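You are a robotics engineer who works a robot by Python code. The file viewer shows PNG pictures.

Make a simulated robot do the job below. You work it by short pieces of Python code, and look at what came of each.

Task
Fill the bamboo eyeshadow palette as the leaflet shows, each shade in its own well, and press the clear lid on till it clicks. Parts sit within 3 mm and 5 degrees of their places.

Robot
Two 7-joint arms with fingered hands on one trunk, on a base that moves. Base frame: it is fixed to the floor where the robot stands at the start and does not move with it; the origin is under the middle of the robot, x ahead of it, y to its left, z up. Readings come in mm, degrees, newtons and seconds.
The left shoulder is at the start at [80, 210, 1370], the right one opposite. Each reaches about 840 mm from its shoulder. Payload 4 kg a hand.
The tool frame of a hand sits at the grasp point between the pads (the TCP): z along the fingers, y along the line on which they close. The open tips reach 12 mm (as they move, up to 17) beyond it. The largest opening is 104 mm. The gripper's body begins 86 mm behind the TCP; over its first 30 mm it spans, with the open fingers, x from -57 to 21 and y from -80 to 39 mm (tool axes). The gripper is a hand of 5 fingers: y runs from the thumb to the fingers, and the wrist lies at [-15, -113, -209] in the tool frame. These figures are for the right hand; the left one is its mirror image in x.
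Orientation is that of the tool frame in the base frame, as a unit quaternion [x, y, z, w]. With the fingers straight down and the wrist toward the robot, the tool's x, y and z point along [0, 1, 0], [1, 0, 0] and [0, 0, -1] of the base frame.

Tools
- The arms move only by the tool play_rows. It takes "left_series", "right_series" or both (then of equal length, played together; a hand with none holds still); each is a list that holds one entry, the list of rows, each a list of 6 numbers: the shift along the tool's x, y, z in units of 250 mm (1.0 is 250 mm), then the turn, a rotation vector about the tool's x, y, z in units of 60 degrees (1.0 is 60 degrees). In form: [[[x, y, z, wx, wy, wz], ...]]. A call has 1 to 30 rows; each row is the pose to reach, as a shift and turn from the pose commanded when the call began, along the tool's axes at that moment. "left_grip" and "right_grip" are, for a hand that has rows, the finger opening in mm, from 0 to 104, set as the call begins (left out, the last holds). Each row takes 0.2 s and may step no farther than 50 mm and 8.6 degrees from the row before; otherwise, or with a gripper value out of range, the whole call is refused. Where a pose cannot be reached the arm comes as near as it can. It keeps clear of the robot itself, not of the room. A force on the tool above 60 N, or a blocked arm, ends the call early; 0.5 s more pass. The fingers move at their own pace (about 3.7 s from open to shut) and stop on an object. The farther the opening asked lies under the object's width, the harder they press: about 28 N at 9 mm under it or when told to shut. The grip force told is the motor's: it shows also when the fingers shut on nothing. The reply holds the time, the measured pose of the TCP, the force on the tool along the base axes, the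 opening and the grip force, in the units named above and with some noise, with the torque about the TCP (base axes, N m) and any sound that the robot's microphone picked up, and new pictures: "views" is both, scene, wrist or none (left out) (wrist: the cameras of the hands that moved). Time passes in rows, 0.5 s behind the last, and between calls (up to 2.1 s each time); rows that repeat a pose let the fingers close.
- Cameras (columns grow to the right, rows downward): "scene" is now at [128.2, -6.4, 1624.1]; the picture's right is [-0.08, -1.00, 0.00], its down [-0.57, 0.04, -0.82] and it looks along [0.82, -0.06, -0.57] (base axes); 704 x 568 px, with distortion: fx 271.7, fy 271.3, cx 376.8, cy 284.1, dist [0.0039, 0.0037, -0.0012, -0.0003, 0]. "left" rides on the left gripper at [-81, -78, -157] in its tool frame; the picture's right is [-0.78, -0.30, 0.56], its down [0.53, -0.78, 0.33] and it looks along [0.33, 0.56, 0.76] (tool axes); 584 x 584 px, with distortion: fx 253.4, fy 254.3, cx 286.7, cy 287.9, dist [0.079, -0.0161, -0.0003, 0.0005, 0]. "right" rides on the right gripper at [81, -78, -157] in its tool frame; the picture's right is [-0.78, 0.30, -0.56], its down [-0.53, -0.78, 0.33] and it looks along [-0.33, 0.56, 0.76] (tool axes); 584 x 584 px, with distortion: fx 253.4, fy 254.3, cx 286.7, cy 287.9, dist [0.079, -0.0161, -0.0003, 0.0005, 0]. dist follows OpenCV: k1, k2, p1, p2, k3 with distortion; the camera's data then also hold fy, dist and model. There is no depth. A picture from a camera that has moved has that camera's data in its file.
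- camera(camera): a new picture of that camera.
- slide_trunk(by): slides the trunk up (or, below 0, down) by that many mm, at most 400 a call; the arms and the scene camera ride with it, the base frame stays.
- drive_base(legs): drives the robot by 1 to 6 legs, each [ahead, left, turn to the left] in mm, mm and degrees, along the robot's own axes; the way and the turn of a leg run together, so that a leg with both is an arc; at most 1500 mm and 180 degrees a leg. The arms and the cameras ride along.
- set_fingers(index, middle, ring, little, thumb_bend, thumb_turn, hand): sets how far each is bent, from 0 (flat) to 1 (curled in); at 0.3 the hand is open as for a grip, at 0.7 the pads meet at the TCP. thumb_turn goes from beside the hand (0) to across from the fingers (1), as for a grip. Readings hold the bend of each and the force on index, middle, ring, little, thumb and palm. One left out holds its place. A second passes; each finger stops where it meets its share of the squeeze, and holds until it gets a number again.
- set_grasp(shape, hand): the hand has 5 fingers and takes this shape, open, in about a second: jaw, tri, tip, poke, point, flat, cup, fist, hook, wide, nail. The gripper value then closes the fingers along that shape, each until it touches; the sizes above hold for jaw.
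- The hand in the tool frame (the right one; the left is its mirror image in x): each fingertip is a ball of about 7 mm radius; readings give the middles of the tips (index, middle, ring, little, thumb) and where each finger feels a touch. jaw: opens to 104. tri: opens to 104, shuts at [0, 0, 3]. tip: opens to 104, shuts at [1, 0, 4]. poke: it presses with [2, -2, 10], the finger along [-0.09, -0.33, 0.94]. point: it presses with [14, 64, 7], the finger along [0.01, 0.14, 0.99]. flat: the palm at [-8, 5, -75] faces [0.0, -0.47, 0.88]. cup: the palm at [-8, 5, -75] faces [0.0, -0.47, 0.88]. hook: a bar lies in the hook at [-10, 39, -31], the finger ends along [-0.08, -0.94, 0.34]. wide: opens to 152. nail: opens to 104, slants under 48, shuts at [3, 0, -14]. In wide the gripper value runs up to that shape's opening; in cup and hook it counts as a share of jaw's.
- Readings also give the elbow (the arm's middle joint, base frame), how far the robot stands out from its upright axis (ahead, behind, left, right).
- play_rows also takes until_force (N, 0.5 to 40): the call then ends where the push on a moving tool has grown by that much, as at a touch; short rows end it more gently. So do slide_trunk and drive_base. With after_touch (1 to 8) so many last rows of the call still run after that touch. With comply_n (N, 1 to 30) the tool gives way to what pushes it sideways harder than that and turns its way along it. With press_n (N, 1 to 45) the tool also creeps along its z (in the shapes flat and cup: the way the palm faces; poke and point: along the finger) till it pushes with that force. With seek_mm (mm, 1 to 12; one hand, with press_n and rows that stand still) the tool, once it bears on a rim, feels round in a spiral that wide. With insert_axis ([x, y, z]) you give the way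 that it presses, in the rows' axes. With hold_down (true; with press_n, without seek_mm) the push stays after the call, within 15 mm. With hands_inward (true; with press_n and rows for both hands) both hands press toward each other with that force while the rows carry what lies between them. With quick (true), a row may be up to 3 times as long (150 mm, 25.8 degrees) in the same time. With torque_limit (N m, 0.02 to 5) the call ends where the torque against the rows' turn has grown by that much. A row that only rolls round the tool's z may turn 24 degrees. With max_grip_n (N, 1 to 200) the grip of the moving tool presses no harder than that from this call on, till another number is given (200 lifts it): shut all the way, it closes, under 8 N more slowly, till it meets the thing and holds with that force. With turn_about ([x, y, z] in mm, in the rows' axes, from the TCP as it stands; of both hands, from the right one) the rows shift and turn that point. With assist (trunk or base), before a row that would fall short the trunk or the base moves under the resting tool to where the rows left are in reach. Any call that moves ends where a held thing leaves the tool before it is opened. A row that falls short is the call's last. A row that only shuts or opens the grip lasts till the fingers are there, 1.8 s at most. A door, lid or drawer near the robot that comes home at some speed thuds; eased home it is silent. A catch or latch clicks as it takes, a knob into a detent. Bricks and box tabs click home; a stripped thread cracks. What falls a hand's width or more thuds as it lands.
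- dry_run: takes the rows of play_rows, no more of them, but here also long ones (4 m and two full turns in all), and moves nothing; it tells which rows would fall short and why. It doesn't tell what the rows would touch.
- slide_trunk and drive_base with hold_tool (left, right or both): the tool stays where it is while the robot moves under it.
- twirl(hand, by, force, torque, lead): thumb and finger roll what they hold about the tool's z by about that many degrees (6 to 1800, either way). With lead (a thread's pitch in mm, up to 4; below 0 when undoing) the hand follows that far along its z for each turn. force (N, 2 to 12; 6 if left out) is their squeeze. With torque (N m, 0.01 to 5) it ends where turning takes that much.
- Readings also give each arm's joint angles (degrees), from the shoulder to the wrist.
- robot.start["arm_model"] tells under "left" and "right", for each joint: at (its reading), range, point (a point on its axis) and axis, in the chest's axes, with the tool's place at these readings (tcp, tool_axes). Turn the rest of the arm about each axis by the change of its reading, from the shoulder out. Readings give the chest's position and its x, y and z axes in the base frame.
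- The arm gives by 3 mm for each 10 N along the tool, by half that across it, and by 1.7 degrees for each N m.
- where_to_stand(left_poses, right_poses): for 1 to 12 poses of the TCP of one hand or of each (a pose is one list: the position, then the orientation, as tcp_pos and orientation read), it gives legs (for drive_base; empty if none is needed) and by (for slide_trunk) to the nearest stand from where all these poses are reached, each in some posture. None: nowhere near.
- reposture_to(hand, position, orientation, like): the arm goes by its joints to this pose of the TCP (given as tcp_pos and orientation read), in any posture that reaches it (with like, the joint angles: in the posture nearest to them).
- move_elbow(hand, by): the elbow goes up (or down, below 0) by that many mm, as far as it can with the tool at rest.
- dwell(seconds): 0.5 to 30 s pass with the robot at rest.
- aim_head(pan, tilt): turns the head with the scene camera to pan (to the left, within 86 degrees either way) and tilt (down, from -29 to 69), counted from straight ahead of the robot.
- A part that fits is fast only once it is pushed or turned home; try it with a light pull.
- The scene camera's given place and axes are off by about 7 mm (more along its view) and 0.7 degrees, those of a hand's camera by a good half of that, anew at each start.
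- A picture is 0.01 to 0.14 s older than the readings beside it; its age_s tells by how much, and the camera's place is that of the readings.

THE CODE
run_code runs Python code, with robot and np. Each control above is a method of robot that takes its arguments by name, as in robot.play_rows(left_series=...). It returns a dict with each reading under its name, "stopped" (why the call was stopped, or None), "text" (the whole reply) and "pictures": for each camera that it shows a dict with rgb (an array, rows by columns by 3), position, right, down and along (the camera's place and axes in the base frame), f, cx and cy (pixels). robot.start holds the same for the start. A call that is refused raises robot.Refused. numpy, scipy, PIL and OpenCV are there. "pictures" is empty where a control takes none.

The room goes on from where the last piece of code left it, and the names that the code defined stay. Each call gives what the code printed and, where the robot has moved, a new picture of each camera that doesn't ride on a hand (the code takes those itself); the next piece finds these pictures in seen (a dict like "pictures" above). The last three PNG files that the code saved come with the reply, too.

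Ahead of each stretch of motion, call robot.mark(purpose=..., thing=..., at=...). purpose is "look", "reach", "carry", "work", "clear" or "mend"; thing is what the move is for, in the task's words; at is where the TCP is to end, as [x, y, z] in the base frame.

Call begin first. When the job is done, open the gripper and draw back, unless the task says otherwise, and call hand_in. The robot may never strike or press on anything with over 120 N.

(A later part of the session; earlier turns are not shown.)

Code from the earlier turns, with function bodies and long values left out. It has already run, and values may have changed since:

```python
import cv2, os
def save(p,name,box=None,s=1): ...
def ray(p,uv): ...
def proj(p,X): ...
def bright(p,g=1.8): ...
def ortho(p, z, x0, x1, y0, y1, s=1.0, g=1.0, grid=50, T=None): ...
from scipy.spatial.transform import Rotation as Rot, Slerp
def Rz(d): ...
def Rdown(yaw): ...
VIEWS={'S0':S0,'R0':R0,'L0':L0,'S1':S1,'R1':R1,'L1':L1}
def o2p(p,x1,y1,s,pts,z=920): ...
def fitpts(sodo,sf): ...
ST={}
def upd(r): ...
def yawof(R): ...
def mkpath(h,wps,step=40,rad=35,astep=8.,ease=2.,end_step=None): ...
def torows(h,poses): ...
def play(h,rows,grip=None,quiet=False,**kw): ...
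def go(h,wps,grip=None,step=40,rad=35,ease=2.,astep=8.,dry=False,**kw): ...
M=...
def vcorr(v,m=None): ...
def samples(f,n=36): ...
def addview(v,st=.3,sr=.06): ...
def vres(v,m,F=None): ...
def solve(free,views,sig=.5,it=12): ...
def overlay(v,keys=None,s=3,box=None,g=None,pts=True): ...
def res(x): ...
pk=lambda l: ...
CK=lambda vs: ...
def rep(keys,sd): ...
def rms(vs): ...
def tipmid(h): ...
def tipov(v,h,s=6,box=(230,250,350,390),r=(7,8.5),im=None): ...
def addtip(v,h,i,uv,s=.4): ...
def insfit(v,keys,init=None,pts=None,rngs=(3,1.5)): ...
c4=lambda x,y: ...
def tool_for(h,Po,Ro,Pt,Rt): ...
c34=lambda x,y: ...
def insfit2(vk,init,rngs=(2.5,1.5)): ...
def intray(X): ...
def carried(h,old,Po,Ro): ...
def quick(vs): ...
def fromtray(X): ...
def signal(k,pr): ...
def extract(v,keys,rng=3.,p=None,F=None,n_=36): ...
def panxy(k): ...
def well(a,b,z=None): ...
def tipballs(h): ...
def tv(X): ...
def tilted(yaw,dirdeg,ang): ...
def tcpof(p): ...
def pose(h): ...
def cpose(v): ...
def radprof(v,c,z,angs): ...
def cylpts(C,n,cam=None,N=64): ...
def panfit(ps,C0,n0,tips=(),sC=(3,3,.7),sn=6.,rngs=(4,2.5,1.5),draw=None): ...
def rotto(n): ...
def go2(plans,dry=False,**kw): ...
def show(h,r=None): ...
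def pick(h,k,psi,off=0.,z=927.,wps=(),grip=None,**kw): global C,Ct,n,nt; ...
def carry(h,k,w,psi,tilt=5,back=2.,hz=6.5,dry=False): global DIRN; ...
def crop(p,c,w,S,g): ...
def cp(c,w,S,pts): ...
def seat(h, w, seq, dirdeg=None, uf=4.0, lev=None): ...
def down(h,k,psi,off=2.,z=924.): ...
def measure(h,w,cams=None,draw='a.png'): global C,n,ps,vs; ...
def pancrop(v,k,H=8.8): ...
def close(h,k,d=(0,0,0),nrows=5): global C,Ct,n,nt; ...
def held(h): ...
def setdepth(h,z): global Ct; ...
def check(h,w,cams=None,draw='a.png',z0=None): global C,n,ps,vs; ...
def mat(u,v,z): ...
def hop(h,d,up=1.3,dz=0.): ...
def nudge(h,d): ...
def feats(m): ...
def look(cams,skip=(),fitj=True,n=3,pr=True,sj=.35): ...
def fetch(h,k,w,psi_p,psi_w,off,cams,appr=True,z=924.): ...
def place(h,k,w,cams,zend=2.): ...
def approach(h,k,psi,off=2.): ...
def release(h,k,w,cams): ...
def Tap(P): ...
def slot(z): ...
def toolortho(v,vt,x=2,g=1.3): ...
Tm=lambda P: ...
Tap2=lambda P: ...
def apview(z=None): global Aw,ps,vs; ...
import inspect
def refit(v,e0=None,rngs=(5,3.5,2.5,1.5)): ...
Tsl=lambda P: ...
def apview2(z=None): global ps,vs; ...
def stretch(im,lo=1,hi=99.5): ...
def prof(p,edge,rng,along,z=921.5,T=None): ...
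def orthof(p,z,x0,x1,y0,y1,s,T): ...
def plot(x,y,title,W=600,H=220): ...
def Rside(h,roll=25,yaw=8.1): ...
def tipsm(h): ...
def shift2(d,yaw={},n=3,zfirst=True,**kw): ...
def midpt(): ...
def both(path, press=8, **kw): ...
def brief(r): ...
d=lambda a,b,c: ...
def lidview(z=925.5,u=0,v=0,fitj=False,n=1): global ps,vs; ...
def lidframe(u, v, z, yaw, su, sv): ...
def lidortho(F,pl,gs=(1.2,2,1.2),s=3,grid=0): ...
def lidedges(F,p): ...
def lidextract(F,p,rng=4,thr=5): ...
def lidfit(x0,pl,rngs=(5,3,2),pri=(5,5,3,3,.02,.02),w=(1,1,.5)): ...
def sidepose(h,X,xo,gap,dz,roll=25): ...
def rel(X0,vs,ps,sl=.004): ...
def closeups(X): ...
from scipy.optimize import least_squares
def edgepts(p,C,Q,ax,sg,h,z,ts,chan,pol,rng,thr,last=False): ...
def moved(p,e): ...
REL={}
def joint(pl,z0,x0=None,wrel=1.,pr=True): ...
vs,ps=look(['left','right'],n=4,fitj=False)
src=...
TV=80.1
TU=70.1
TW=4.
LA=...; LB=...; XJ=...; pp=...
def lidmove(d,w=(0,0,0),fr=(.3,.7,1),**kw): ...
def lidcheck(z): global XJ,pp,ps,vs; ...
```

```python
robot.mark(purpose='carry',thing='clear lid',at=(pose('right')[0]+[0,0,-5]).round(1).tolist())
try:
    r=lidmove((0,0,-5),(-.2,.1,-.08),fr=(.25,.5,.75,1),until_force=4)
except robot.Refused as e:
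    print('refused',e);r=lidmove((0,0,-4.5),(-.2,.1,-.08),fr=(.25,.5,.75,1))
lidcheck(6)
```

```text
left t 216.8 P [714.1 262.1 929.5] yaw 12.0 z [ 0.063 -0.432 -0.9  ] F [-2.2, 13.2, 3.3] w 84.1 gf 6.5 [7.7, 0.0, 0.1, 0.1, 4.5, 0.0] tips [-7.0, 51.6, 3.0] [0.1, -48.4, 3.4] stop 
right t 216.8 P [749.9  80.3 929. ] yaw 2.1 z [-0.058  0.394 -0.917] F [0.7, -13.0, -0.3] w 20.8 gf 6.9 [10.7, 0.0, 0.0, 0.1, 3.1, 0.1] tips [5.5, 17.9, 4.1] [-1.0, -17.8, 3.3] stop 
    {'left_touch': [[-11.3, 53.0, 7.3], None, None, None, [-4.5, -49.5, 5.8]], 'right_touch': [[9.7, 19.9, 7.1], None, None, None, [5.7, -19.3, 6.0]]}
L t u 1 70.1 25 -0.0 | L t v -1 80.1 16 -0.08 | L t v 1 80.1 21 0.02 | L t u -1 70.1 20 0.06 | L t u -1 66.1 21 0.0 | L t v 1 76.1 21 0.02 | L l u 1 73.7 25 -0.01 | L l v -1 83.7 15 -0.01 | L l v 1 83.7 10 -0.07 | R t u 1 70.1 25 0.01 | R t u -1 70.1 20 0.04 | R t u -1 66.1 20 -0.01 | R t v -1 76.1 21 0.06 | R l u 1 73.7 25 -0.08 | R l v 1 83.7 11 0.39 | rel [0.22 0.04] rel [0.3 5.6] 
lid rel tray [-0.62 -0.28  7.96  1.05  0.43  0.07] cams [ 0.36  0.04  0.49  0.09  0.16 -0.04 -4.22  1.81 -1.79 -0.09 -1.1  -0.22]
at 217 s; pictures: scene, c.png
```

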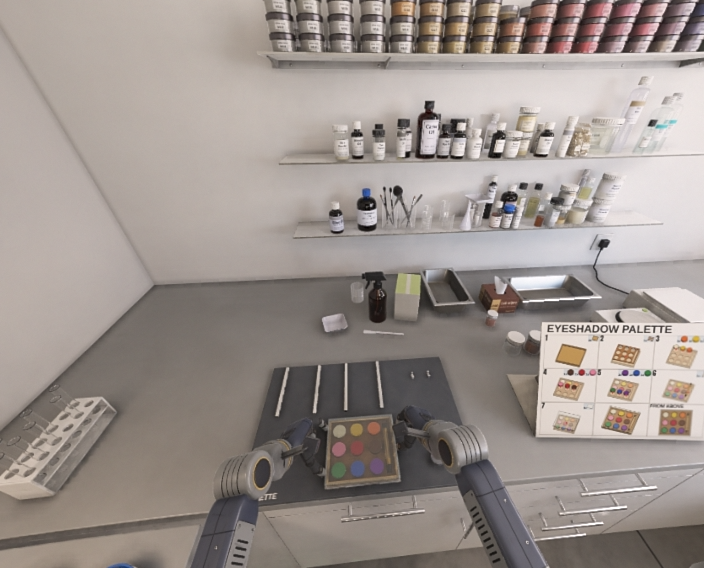

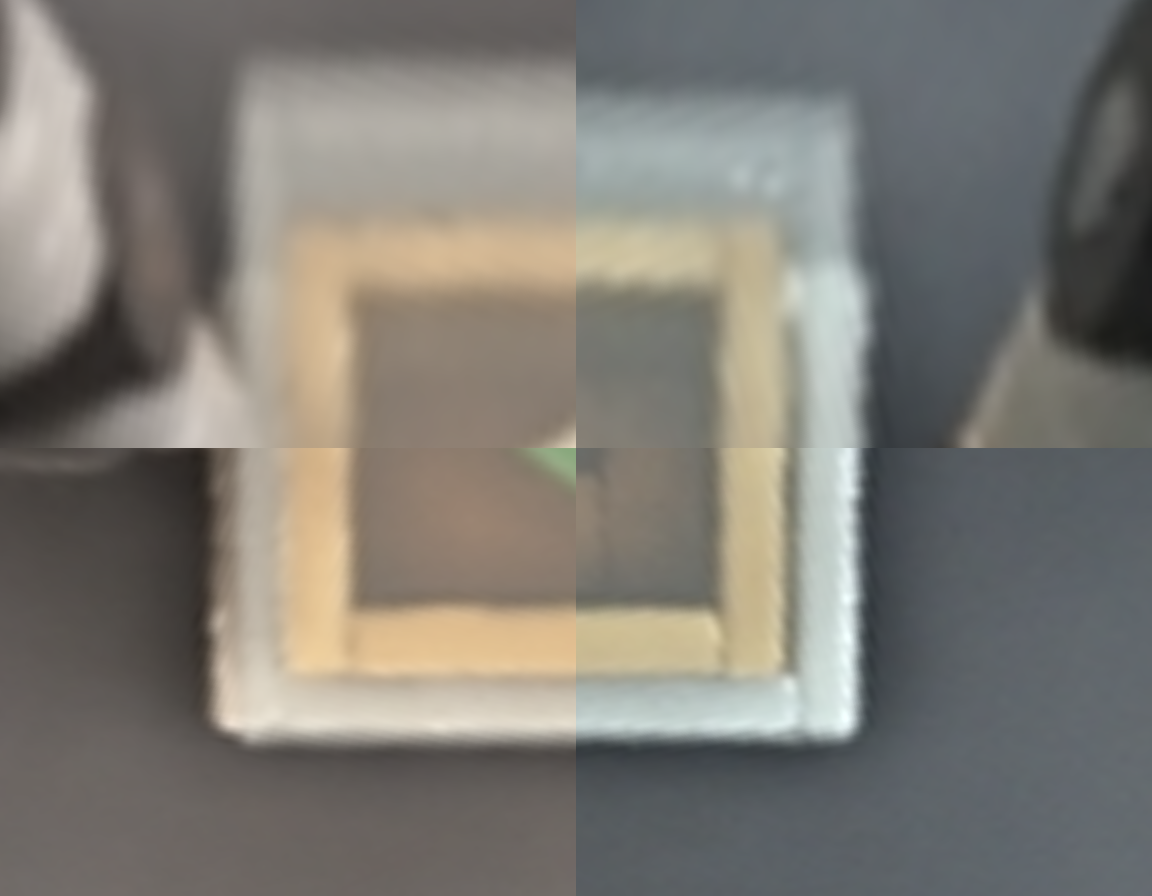

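```python
def rawview(v):
    for i in range(6):M['e_%s%d'%(v,i)]=0.
    return vcorr(v)
def lidcheck(z,new=True,x0=None):
    global vs,ps,XJ,pp
    if new:vs,ps=look(['left','right'],n=4,fitj=False,pr=False)
    ps=[moved(rawview(v),e) for v,e in zip(vs,CE)]
    XJ,pp=joint(ps,z,x0)
for v in('L114x','R114x','L115x','R115x'):print(v,[round(float(M['e_%s%d'%(v,i)]),2) for i in range(6)])
CE=[np.array([M['e_L114x%d'%i] for i in range(6)])+[-.07,.16,0,.04,0,-.07],np.array([M['e_R114x%d'%i] for i in range(6)])+[-.23,-2.32,.93,.04,-.02,.03]]
lidcheck(7.5,new=False)
print(ST['left_moment'],ST['right_moment'])
```

```text
L114x [-0.73, -0.33, -0.19, -0.17, 0.1, -0.09]
R114x [-1.04, -0.93, 0.19, -0.08, 0.05, -0.05]
L115x [-0.55, -0.11, 0.72, -0.18, 0.04, 0.04]
R115x [-0.69, -0.1, 0.28, 0.04, 0.05, 0.03]
L t u 1 70.1 25 0.01 | L t v -1 80.1 16 -0.06 | L t v 1 80.1 21 -0.0 | L t u -1 70.1 20 -0.0 | L t u -1 66.1 21 -0.0 | L t v 1 76.1 21 0.0 | L l u 1 73.7 25 -0.01 | L l v -1 83.7 15 0.0 | L l v 1 83.7 10 0.01 | R t u 1 70.1 25 0.01 | R t v 1 80.1 13 0.0 | R t v -1 80.1 21 0.01 | R t u -1 70.1 19 0.1 | R t u -1 66.1 20 -0.05 | R t v -1 76.1 21 0.01 | R l u 1 73.7 25 0.0 | R l v 1 83.7 12 -0.0 | R l v -1 83.7 10 0.05 | rel [-0.13 -0.01] rel [0.35 0.25] 
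lid rel tray [-0.42 -0.35  7.4   0.81  0.13 -0.07] cams [ 0.46  0.29  1.15 -0.    0.01  0.1   0.62 -0.09 -0.32 -0.   -0.   -0.09]
[0.01, 0.02, 0.23] [-0.09, -0.04, -0.15]
at 217 s; pictures: c.png
```

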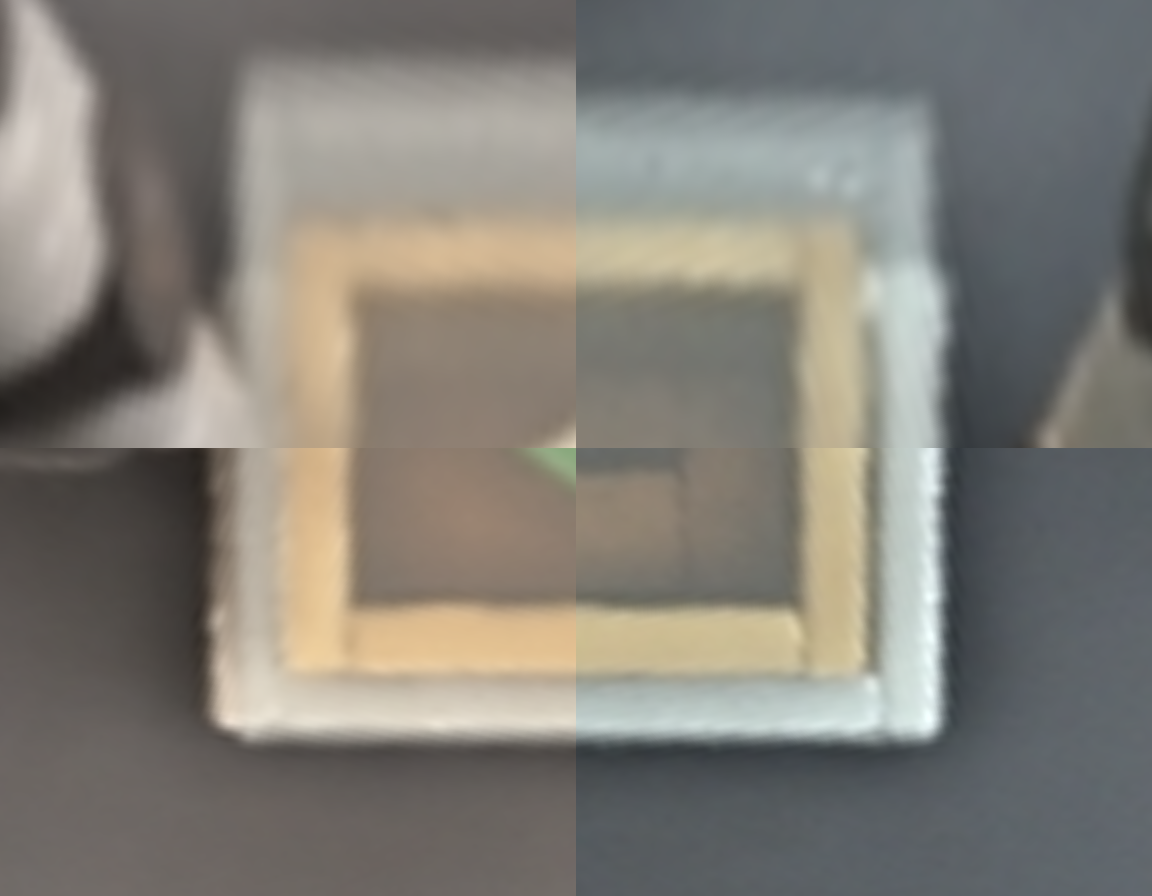

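```python
robot.mark(purpose='carry',thing='clear lid',at=(pose('right')[0]+[.6,1.2,0]).round(1).tolist())
r=lidmove((.8,1.1,0),(0,0,0.05),fr=(.5,1))
lidcheck(6.5)
print(ST['left_moment'],ST['right_moment'])
```

```text
left t 217.5 P [714.7 262.6 928.5] yaw 12.1 z [ 0.063 -0.431 -0.9  ] F [-2.9, 13.0, 3.7] w 84.0 gf 6.7 [8.6, 0.0, 0.0, 0.0, 4.2, 0.1] tips [-7.2, 49.3, 3.3] [1.6, -48.6, 1.8] stop 
right t 217.5 P [751.9  80.6 928.8] yaw 2.0 z [-0.056  0.393 -0.918] F [2.0, -14.2, -0.9] w 20.8 gf 8.1 [11.3, 0.1, 0.0, 0.0, 3.8, 0.0] tips [5.5, 17.9, 4.1] [-1.0, -17.8, 3.3] stop 
    {'left_touch': [[-11.0, 53.1, 6.1], None, None, None, [-4.7, -49.6, 4.9]], 'right_touch': [[9.2, 19.5, 6.2], None, None, None, [5.3, -19.3, 5.9]]}
L t u 1 70.1 25 0.08 | L t v -1 80.1 16 -0.08 | L t v 1 80.1 21 0.01 | L t u -1 70.1 20 0.1 | L t u -1 66.1 21 -0.0 | L t v 1 76.1 21 0.01 | L l u 1 73.7 25 0.0 | L l v -1 83.7 15 -0.0 | L l v 1 83.7 10 -0.0 | R t u 1 70.1 25 -0.0 | R t v 1 80.1 13 -0.0 | R t v -1 80.1 21 -0.01 | R t u -1 70.1 19 0.1 | R t u -1 66.1 19 -0.0 | R t v -1 76.1 21 -0.01 | R l u 1 73.7 25 -0.0 | R l v 1 83.7 11 0.01 | R l v -1 83.7 10 0.1 | rel [-0.05  0.05] rel [0.33 0.11] 
lid rel tray [ 0.08 -0.04  6.85  1.05  0.32 -0.06] cams [ 0.15  0.41  1.77 -0.03 -0.04 -0.01 -0.73 -0.38 -1.16  0.02  0.06  0.06]
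[0.03, 0.08, 0.27] [-0.06, 0.0, -0.1]
at 217 s; pictures: scene, c.png
```

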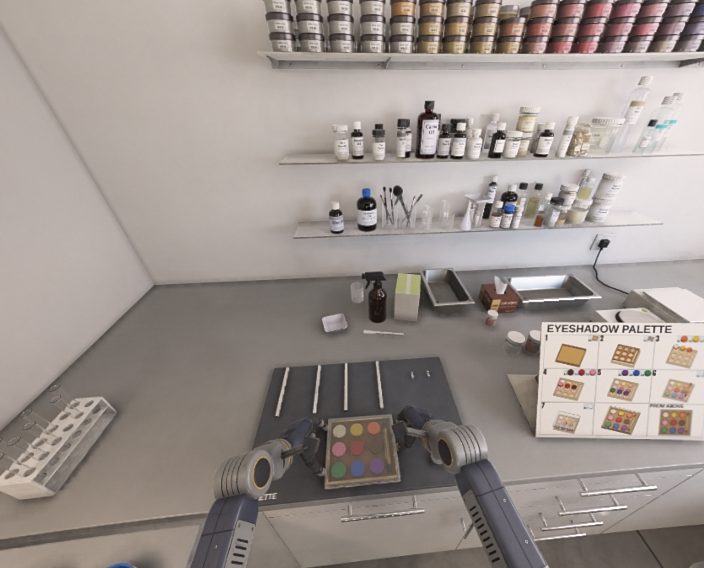

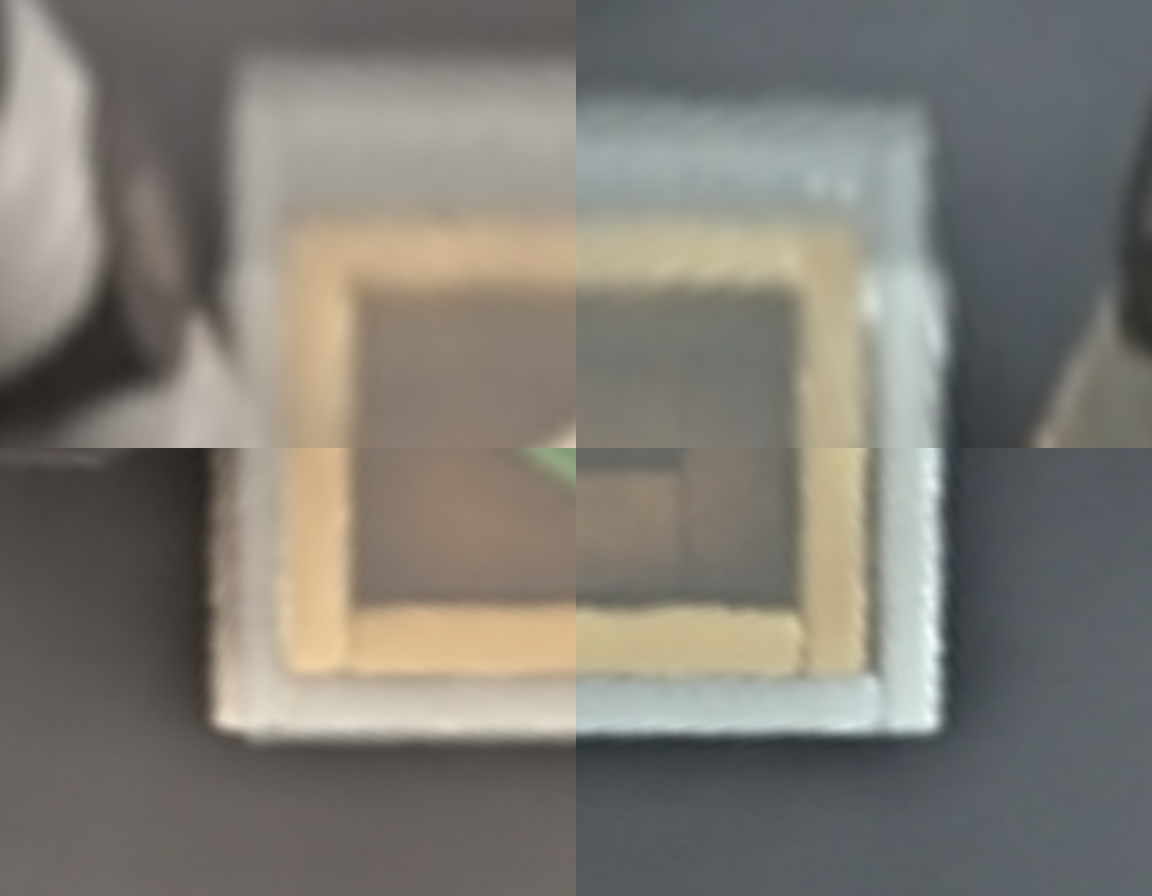

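```python
robot.mark(purpose='carry',thing='clear lid',at=(pose('right')[0]+[0,1.2,0]).round(1).tolist())
r=lidmove((0,1.2,0),fr=(.5,1))
lidcheck(6)
print(ST['left_moment'],ST['right_moment'])
```

```text
left t 218.2 P [715.1 263.4 927.2] yaw 11.9 z [ 0.06  -0.431 -0.901] F [-1.2, 12.3, -0.1] w 84.0 gf 6.5 [8.0, 0.0, 0.1, 0.1, 4.2, 0.1] tips [-7.2, 49.3, 3.3] [0.9, -49.4, 2.3] stop 
right t 218.2 P [751.9  81.1 928.5] yaw 2.0 z [-0.057  0.393 -0.918] F [1.5, -14.1, -1.0] w 21.3 gf 6.8 [11.1, 0.0, 0.1, 0.1, 3.4, 0.0] tips [5.4, 17.2, 4.4] [-1.0, -17.8, 3.3] stop 
    {'left_touch': [[-11.5, 53.2, 6.6], None, None, None, [-4.2, -50.9, 5.6]], 'right_touch': [[9.3, 19.3, 6.4], None, None, None, [5.1, -18.7, 6.0]]}
L t u 1 70.1 25 0.0 | L t v -1 80.1 15 -0.01 | L t v 1 80.1 21 -0.0 | L t u -1 70.1 20 0.04 | L t u -1 66.1 21 -0.01 | L t v 1 76.1 21 -0.01 | L l u 1 73.7 25 0.0 | L l v -1 83.7 15 0.01 | L l v 1 83.7 10 -0.12 | R t u 1 70.1 25 0.0 | R t v 1 80.1 13 0.01 | R t v -1 80.1 21 -0.0 | R t u -1 70.1 19 0.1 | R t u -1 66.1 19 -0.1 | R t v -1 76.1 21 0.0 | R l u 1 73.7 25 0.0 | R l v 1 83.7 12 0.01 | R l v -1 83.7 10 0.8 | rel [-0.2   0.33] rel [0.78 0.09] 
lid rel tray [ 0.01  0.63  6.01  0.47 -0.06 -0.01] cams [-0.61  0.26  1.78 -0.04 -0.04  0.11 -0.08 -0.32 -0.68  0.04  0.13  0.03]
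[0.03, 0.01, 0.21] [-0.04, 0.0, -0.12]
at 218 s; pictures: scene, c.png
```

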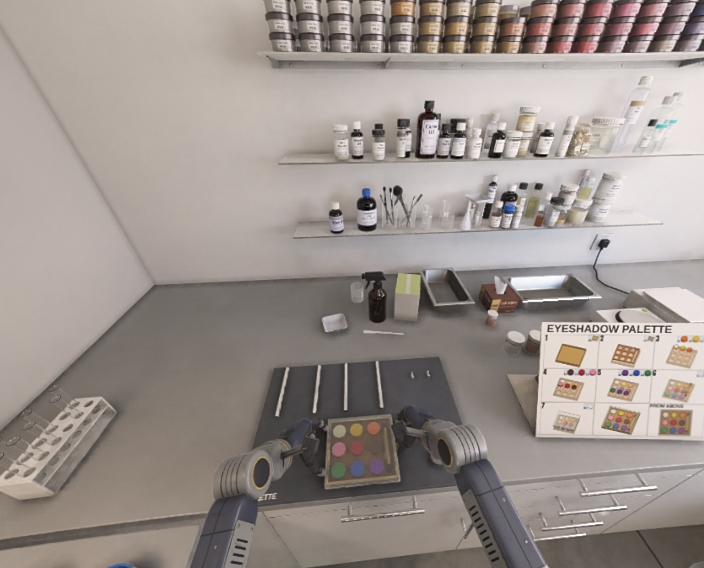

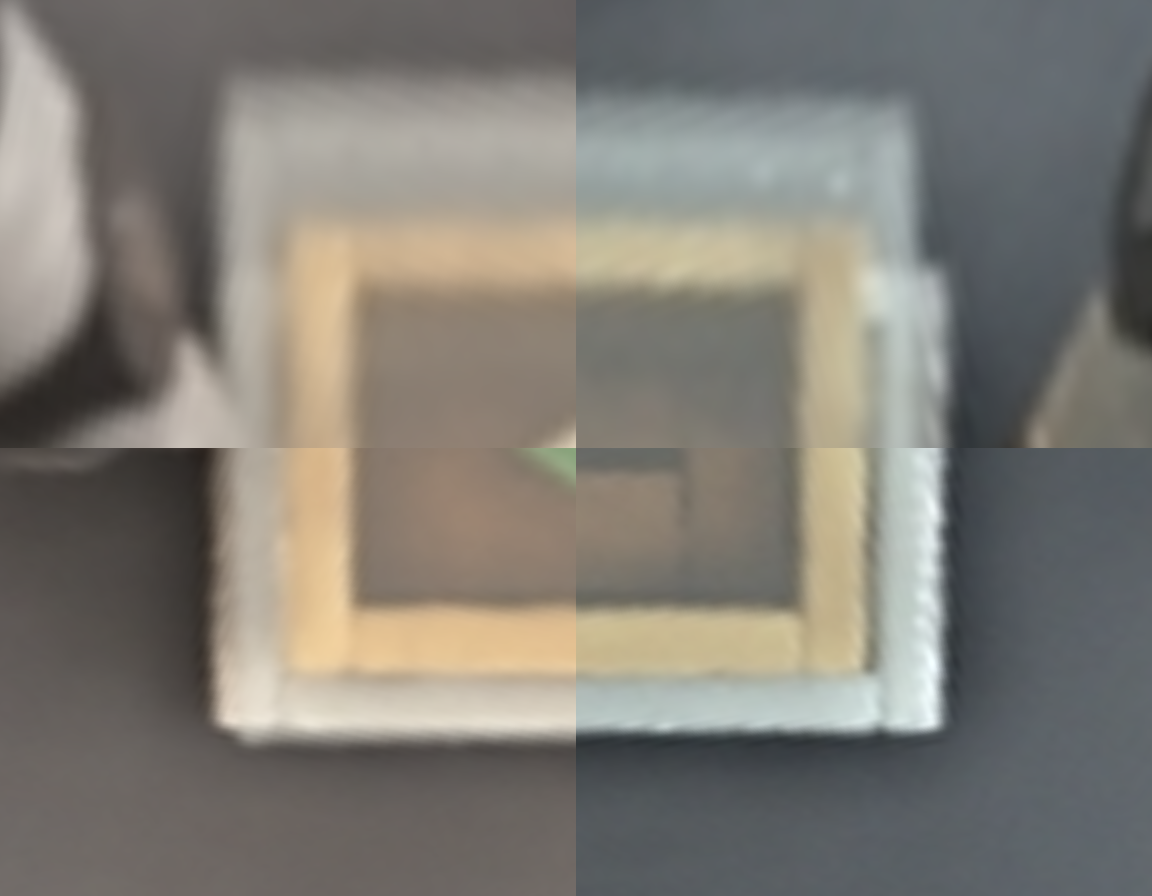

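```python
robot.mark(purpose='carry',thing='clear lid',at=(pose('right')[0]+[0,0,-3.5]).round(1).tolist())
r=lidmove((0,-.2,-4.2),(-.45,0,0),fr=(.25,.5,.75,1),until_force=5)
lidcheck(3.5)
print(ST['left_moment'],ST['right_moment'])
print([l for l in r['text'].split('\n') if 'sound' in l or 'click' in l or 'hear' in l])
save(np.hstack([bright(VIEWS[vs[0]],1.2),bright(VIEWS[vs[1]],2)]),'a.png',s=1.6)
```

```text
left t 219.3 P [714.5 264.2 924.5] yaw 11.9 z [ 0.063 -0.441 -0.895] F [-0.6, 12.5, 1.8] w 84.1 gf 6.5 [8.2, 0.0, 0.0, 0.1, 4.1, 0.1] tips [-7.2, 49.3, 3.3] [0.9, -49.4, 2.3] stop 
right t 219.3 P [751.8  81.2 928.5] yaw 2.1 z [-0.055  0.386 -0.921] F [2.3, -15.3, 3.1] w 21.2 gf 7.7 [11.8, 0.0, 0.0, 0.1, 3.3, 0.1] tips [5.4, 17.2, 4.4] [-1.1, -18.7, 4.2] stop 
    {'left_touch': [[-11.2, 53.0, 8.4], None, None, None, [-4.5, -49.3, 5.7]], 'right_touch': [[8.2, 18.5, 6.3], None, None, None, [5.1, -18.4, 6.4]]}
L t u 1 70.1 25 0.01 | L t v -1 80.1 15 -0.05 | L t v 1 80.1 21 0.09 | L t u -1 70.1 20 0.02 | L t u -1 66.1 20 -0.08 | L t v 1 76.1 21 -0.01 | L l u 1 73.7 25 0.0 | L l v -1 83.7 15 -0.0 | L l v 1 83.7 10 -0.04 | R t u 1 70.1 25 0.0 | R t v 1 80.1 12 -0.07 | R t v -1 80.1 21 0.01 | R t u -1 70.1 19 0.1 | R t u -1 66.1 19 -0.1 | R t v -1 76.1 21 0.0 | R l u 1 73.7 25 0.0 | R l v 1 83.7 12 -0.01 | R l v -1 83.7 10 0.63 | rel [-0.14  0.21] rel [1.51 0.  ] 
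lid rel tray [ 0.17  0.74  4.25 -0.4   0.05 -0.05] cams [ 0.22 -1.08  0.66  0.15 -0.07  0.08  0.94  0.15 -1.31  0.01  0.17 -0.05]
[0.04, 0.09, 0.25] [-0.02, -0.06, -0.18]
[]
at 219 s; pictures: scene, c.png, a.png
```

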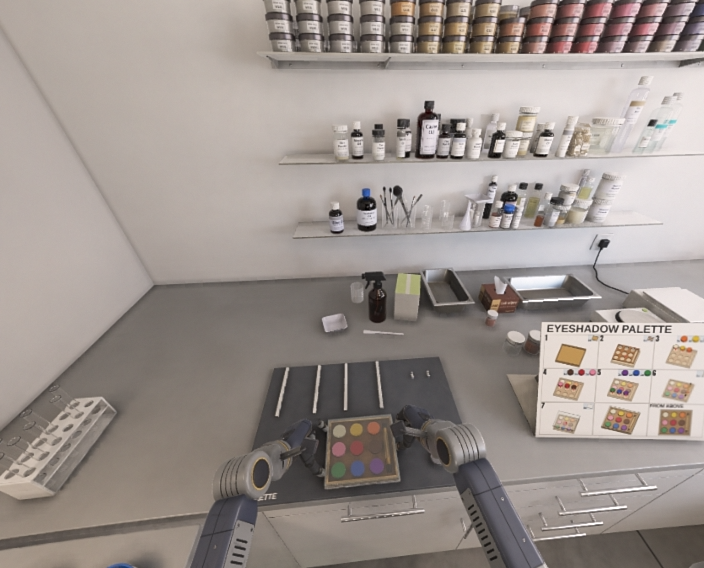

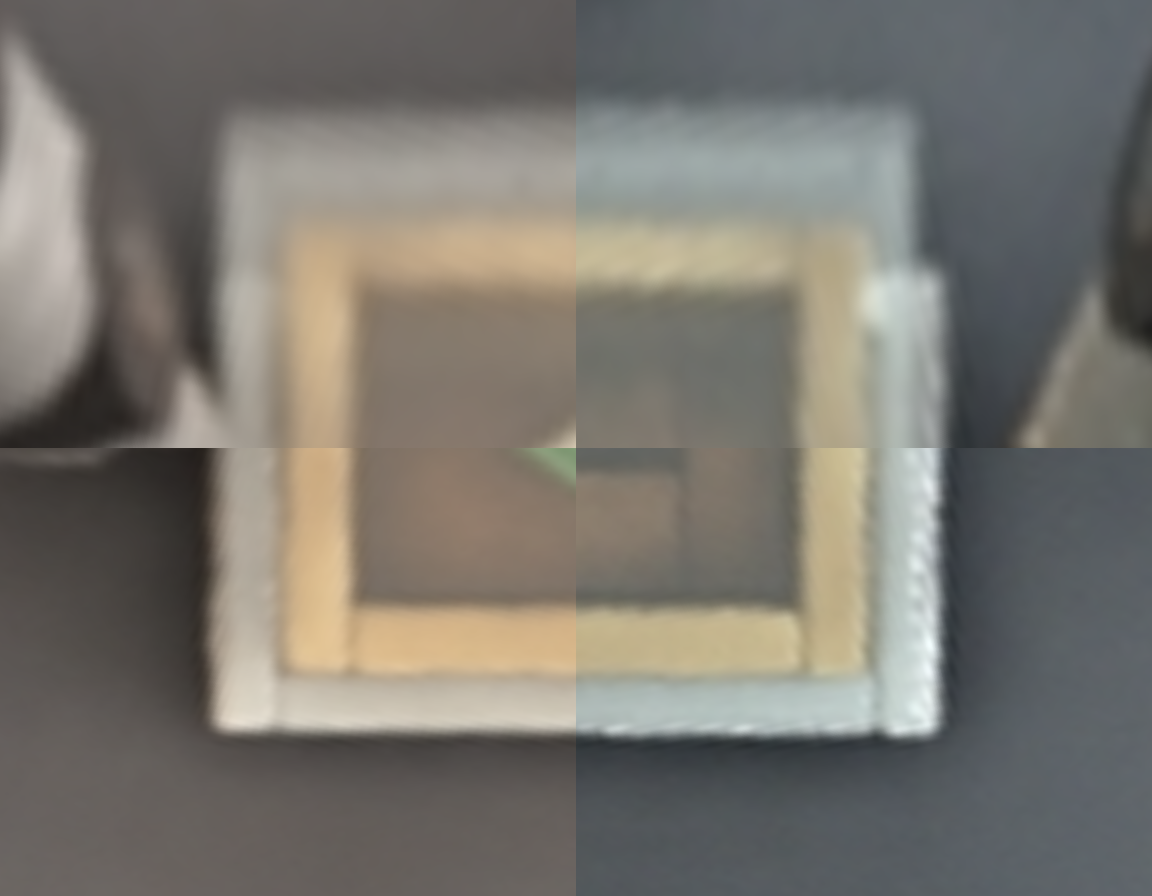

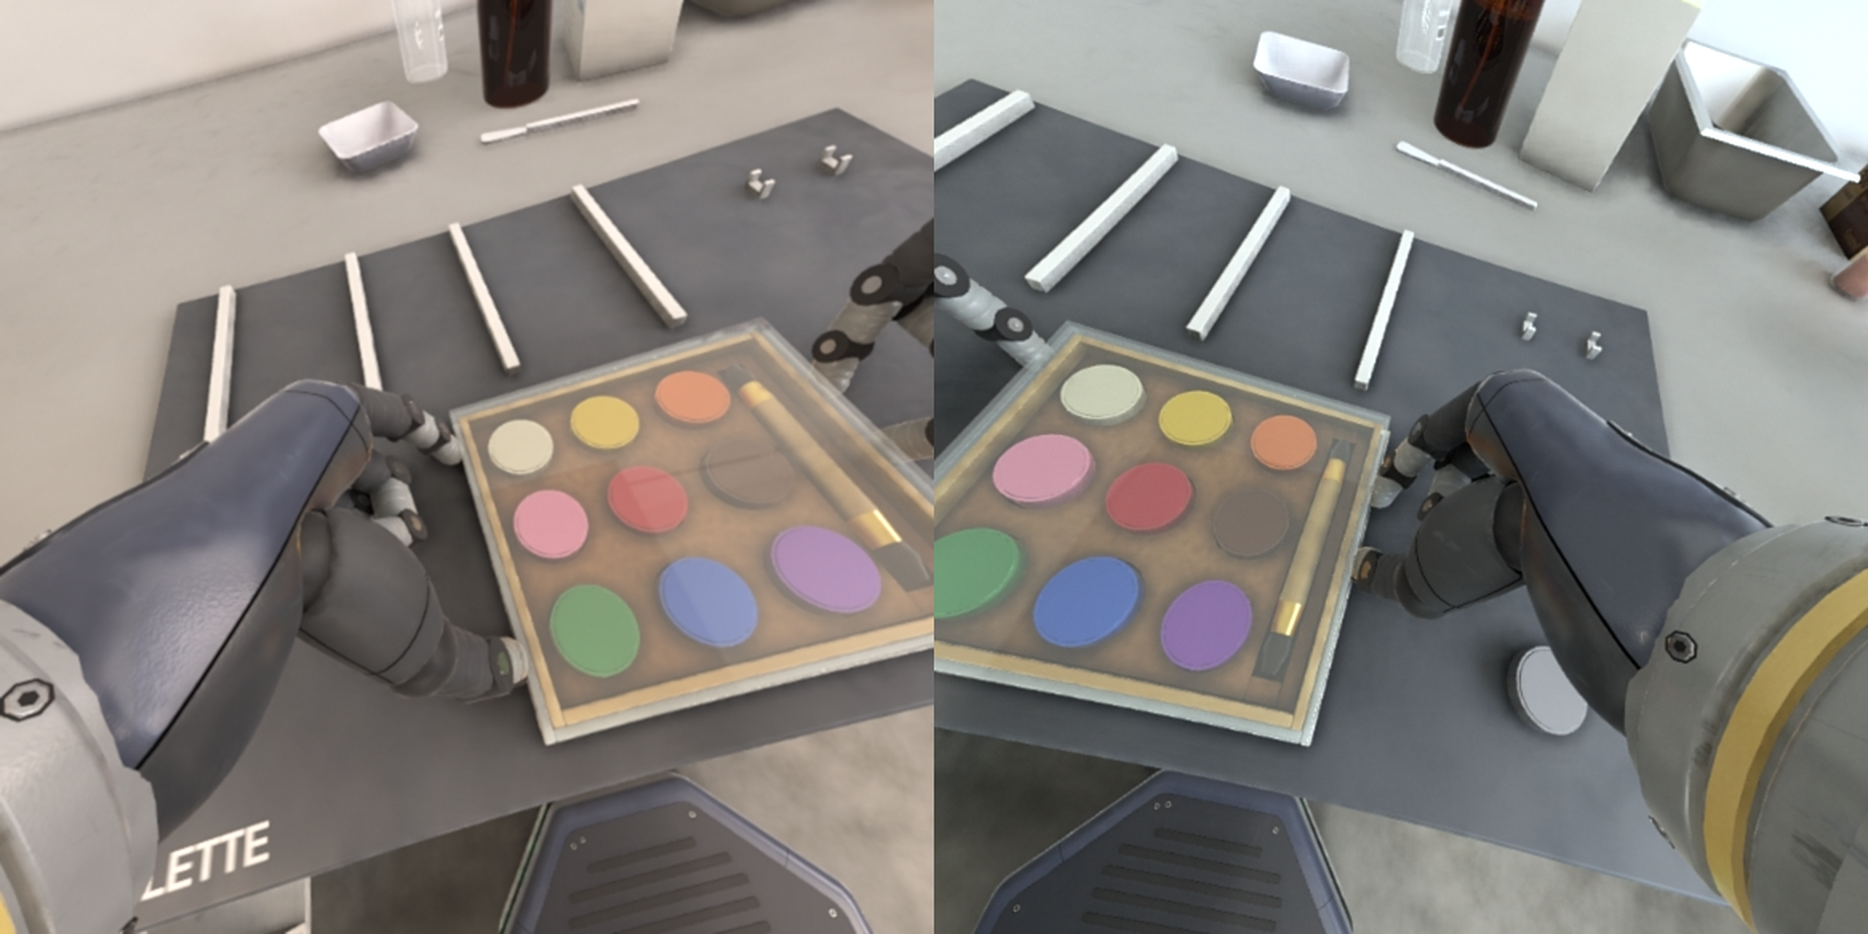

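```python
PL,RL=pose('left');PR,RR=pose('right');U=Rz(8)
fd=np.array([-.09,-.33,.94]);fd/=np.linalg.norm(fd)
R0=Rdown(8);a=R0@fd;ax=np.cross(a,[0,0,-1]);Rp=Rot.from_rotvec(ax/np.linalg.norm(ax)*np.arccos(-a[2])).as_matrix()@R0
TCc=np.array([M['ux'],M['uy'],929.3])
Pp=TCc+[0,0,28]-Rp@[2,-2,10]
robot.mark(purpose='clear',thing='clear lid',at=(PR+U@[0,-10,0]).round(1).tolist())
r=shift2({'left':(0,17,1),'right':(0,-17,1)},n=3,zfirst=False)
PL,RL=pose('left');PR,RR=pose('right')
plans={'left':([(PL+U@[-5,50,35],RL)],None,0,dict(step=20)),
       'right':([(PR+U@[0,-2,42],RR),(Pp+[0,0,8],Rp),(Pp,Rp)],None,0,dict(step=28,rad=20))}
print(go2(plans,dry=True))
if abs(ST['left_contact_force'][1])<2.5 and abs(ST['right_contact_force'][1])<2.5:
    robot.mark(purpose='reach',thing='clear lid',at=Pp.round(1).tolist())
    r=go2(plans)
    upd(robot.set_grasp(shape='poke',hand='right'));show('right');print(ST['right_fingertips'])
    P,R=pose('right');print(tv(P+R@[2,-2,10]-TCc))
vs,ps=look(['left','right'],n=3,fitj=False,pr=False)
save(np.hstack([bright(VIEWS[vs[0]],1.2),bright(VIEWS[vs[1]],2)]),'a.png',s=1.6)
```

```text
left t 220.2 P [714.2 274.4 922.8] yaw 11.0 z [ 0.054 -0.447 -0.893] F [-0.1, 0.0, 0.9] w 83.0 gf 0.0 [0.0, 0.1, 0.0, 0.0, 0.1, 0.0] tips [-4.0, 47.7, 5.1] [-1.6, -49.9, 4.1] stop stopped in row 3 (left hand): the held thing left the tool; the commanded pose is now the measured one
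right t 220.2 P [751.6  71.2 928.8] yaw 2.7 z [-0.061  0.392 -0.918] F [-0.7, 0.1, 0.2] w 21.3 gf 0.1 [0.0, 0.0, 0.1, 0.0, 0.0, 0.0] tips [5.8, 17.0, 4.2] [2.4, -19.6, 3.7] stop stopped in row 3 (left hand): the held thing left the tool; the commanded pose is now the measured one
({'left': 5, 'right': 8}, 'every row is in reach\nleft fingertips at the last pose, as now bent (base frame): [[750.0, 325.0, 955.0], [695.0, 350.0, 997.0], [688.0, 368.0, 998.0], [683.0, 380.0, 998.0], [654.0, 309.0, 958.0]]\nright fingertips at the last pose, as now bent (base frame): [[741.0, 174.0, 968.0], [708.0, 150.0, 1007.0], [704.0, 132.0, 1013.0], [703.0, 119.0, 1018.0], [708.0, 165.0, 956.0]]')
left t 222.3 P [702.8 321.8 957.6] yaw 11.0 z [ 0.055 -0.447 -0.893] F [0.3, 0.3, 1.0] w 83.1 gf 0.1 [0.0, 0.0, 0.0, 0.0, 0.0, 0.0] tips [-5.7, 48.5, 4.7] [-1.6, -49.9, 4.1] stop 
right t 222.3 P [723.5 165.2 964.6] yaw 7.2 z [ 0.312  0.134 -0.941] F [-0.1, -0.6, -0.3] w 21.1 gf 0.0 [0.1, 0.0, 0.1, 0.0, 0.0, 0.1] tips [5.8, 17.0, 4.2] [2.4, -19.6, 3.7] stop 
right t 223.9 P [723.4 165.1 964.6] yaw 7.2 z [ 0.311  0.133 -0.941] F [0.2, 0.2, 0.3] w 0.1 gf 0.1 [0.0, 0.0, 0.1, 0.0, 0.0, 0.1] tips [1.8, 5.6, 3.8] [11.6, 0.6, -36.9] stop 
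[[1.8, 5.6, 3.8], [-8.0, -2.5, -42.0], [-24.9, -7.1, -50.6], [-36.7, -7.5, -57.1], [11.6, 0.6, -36.9]]
[-0.78305723 -0.6179448  25.46286905]
at 224 s; pictures: scene, a.png
```

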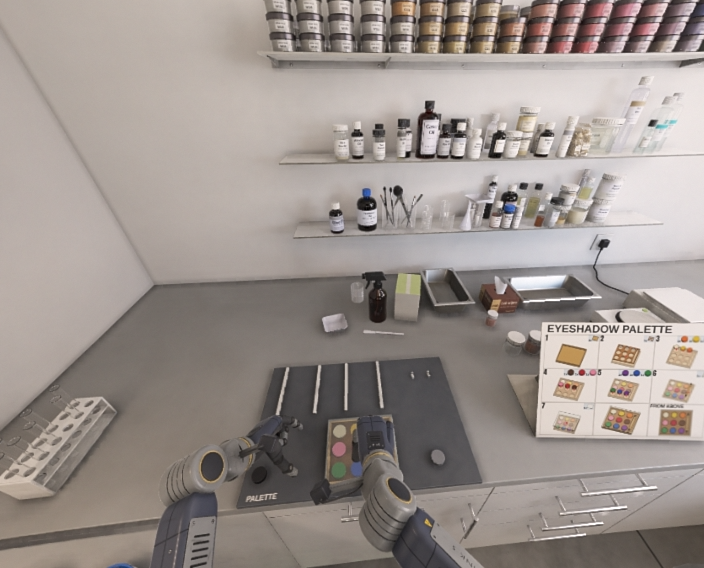

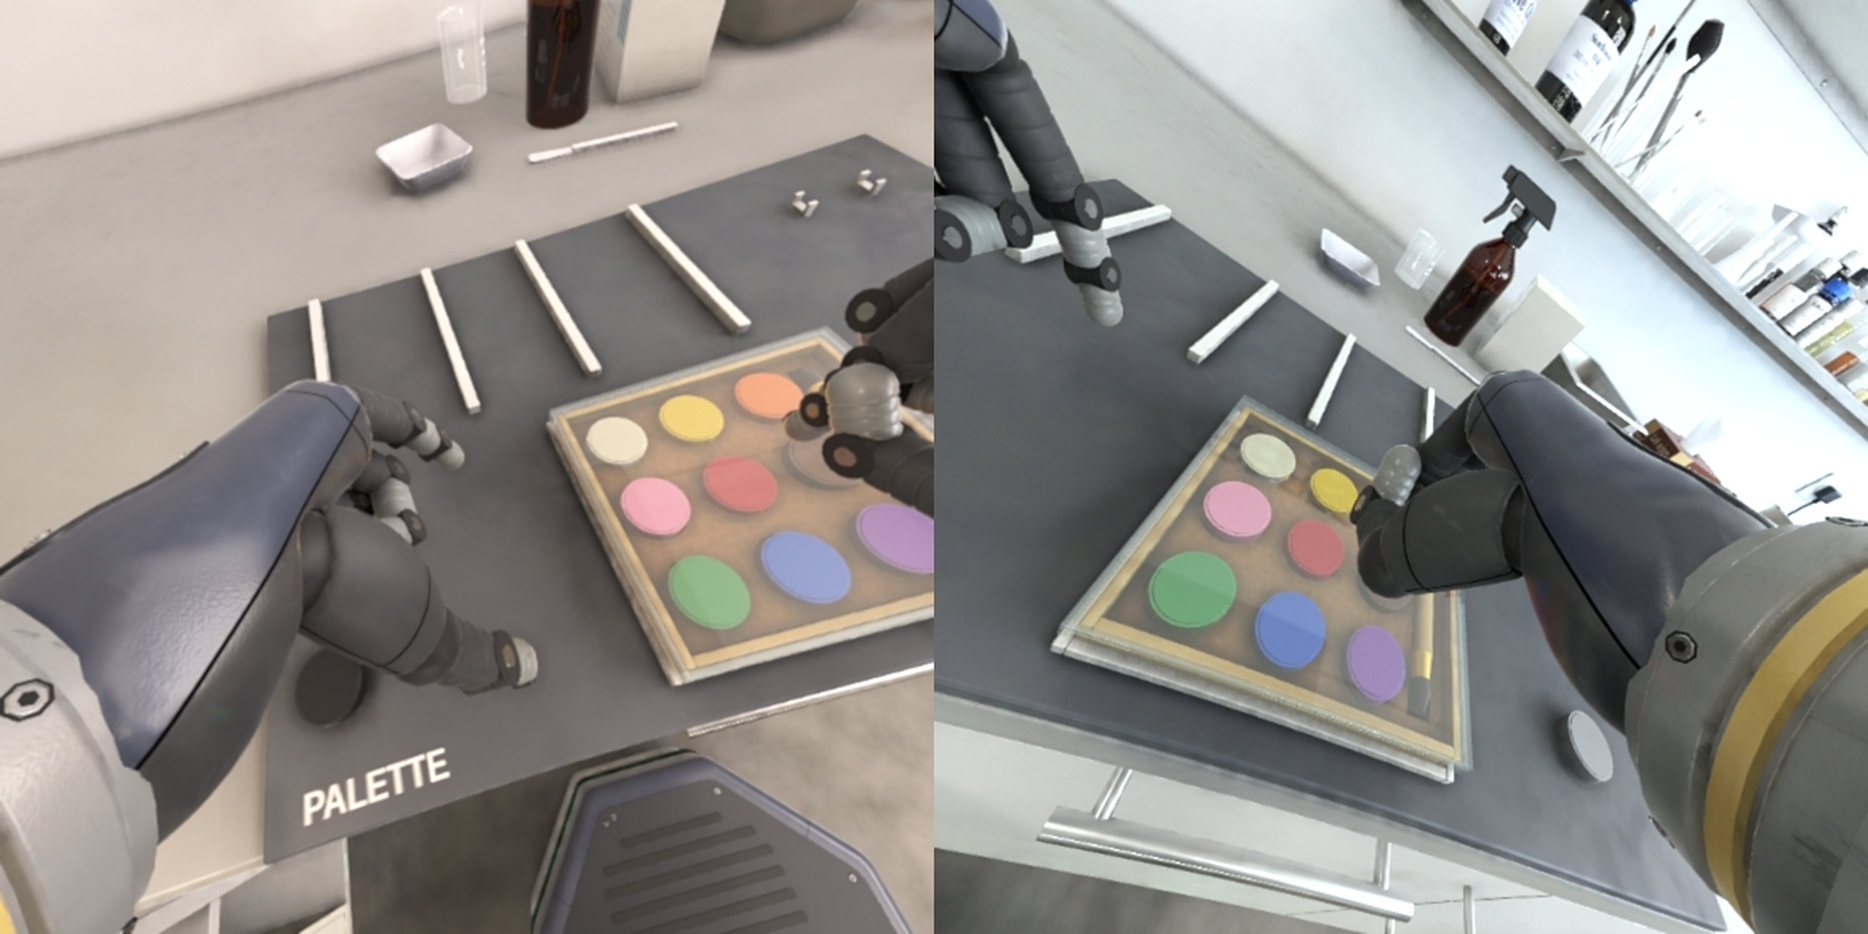

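```python
def seat(z=4):
    TC=np.array([M['ux'],M['uy'],925.]);TQ=Rz(M['ua']);Tt=lambda P:TC+P@TQ.T
    save(np.hstack([ortho(p,0,-92,92,-100,100,4.5,g=g,grid=0,T=Tt) for p,g in zip(ps,(1.2,2))]),'b.png')
    save(bright(VIEWS[vs[1]],2),'c.png',box=(60,360,350,510),s=6)
seat()
```

```text
at 224 s; pictures: b.png, c.png
```

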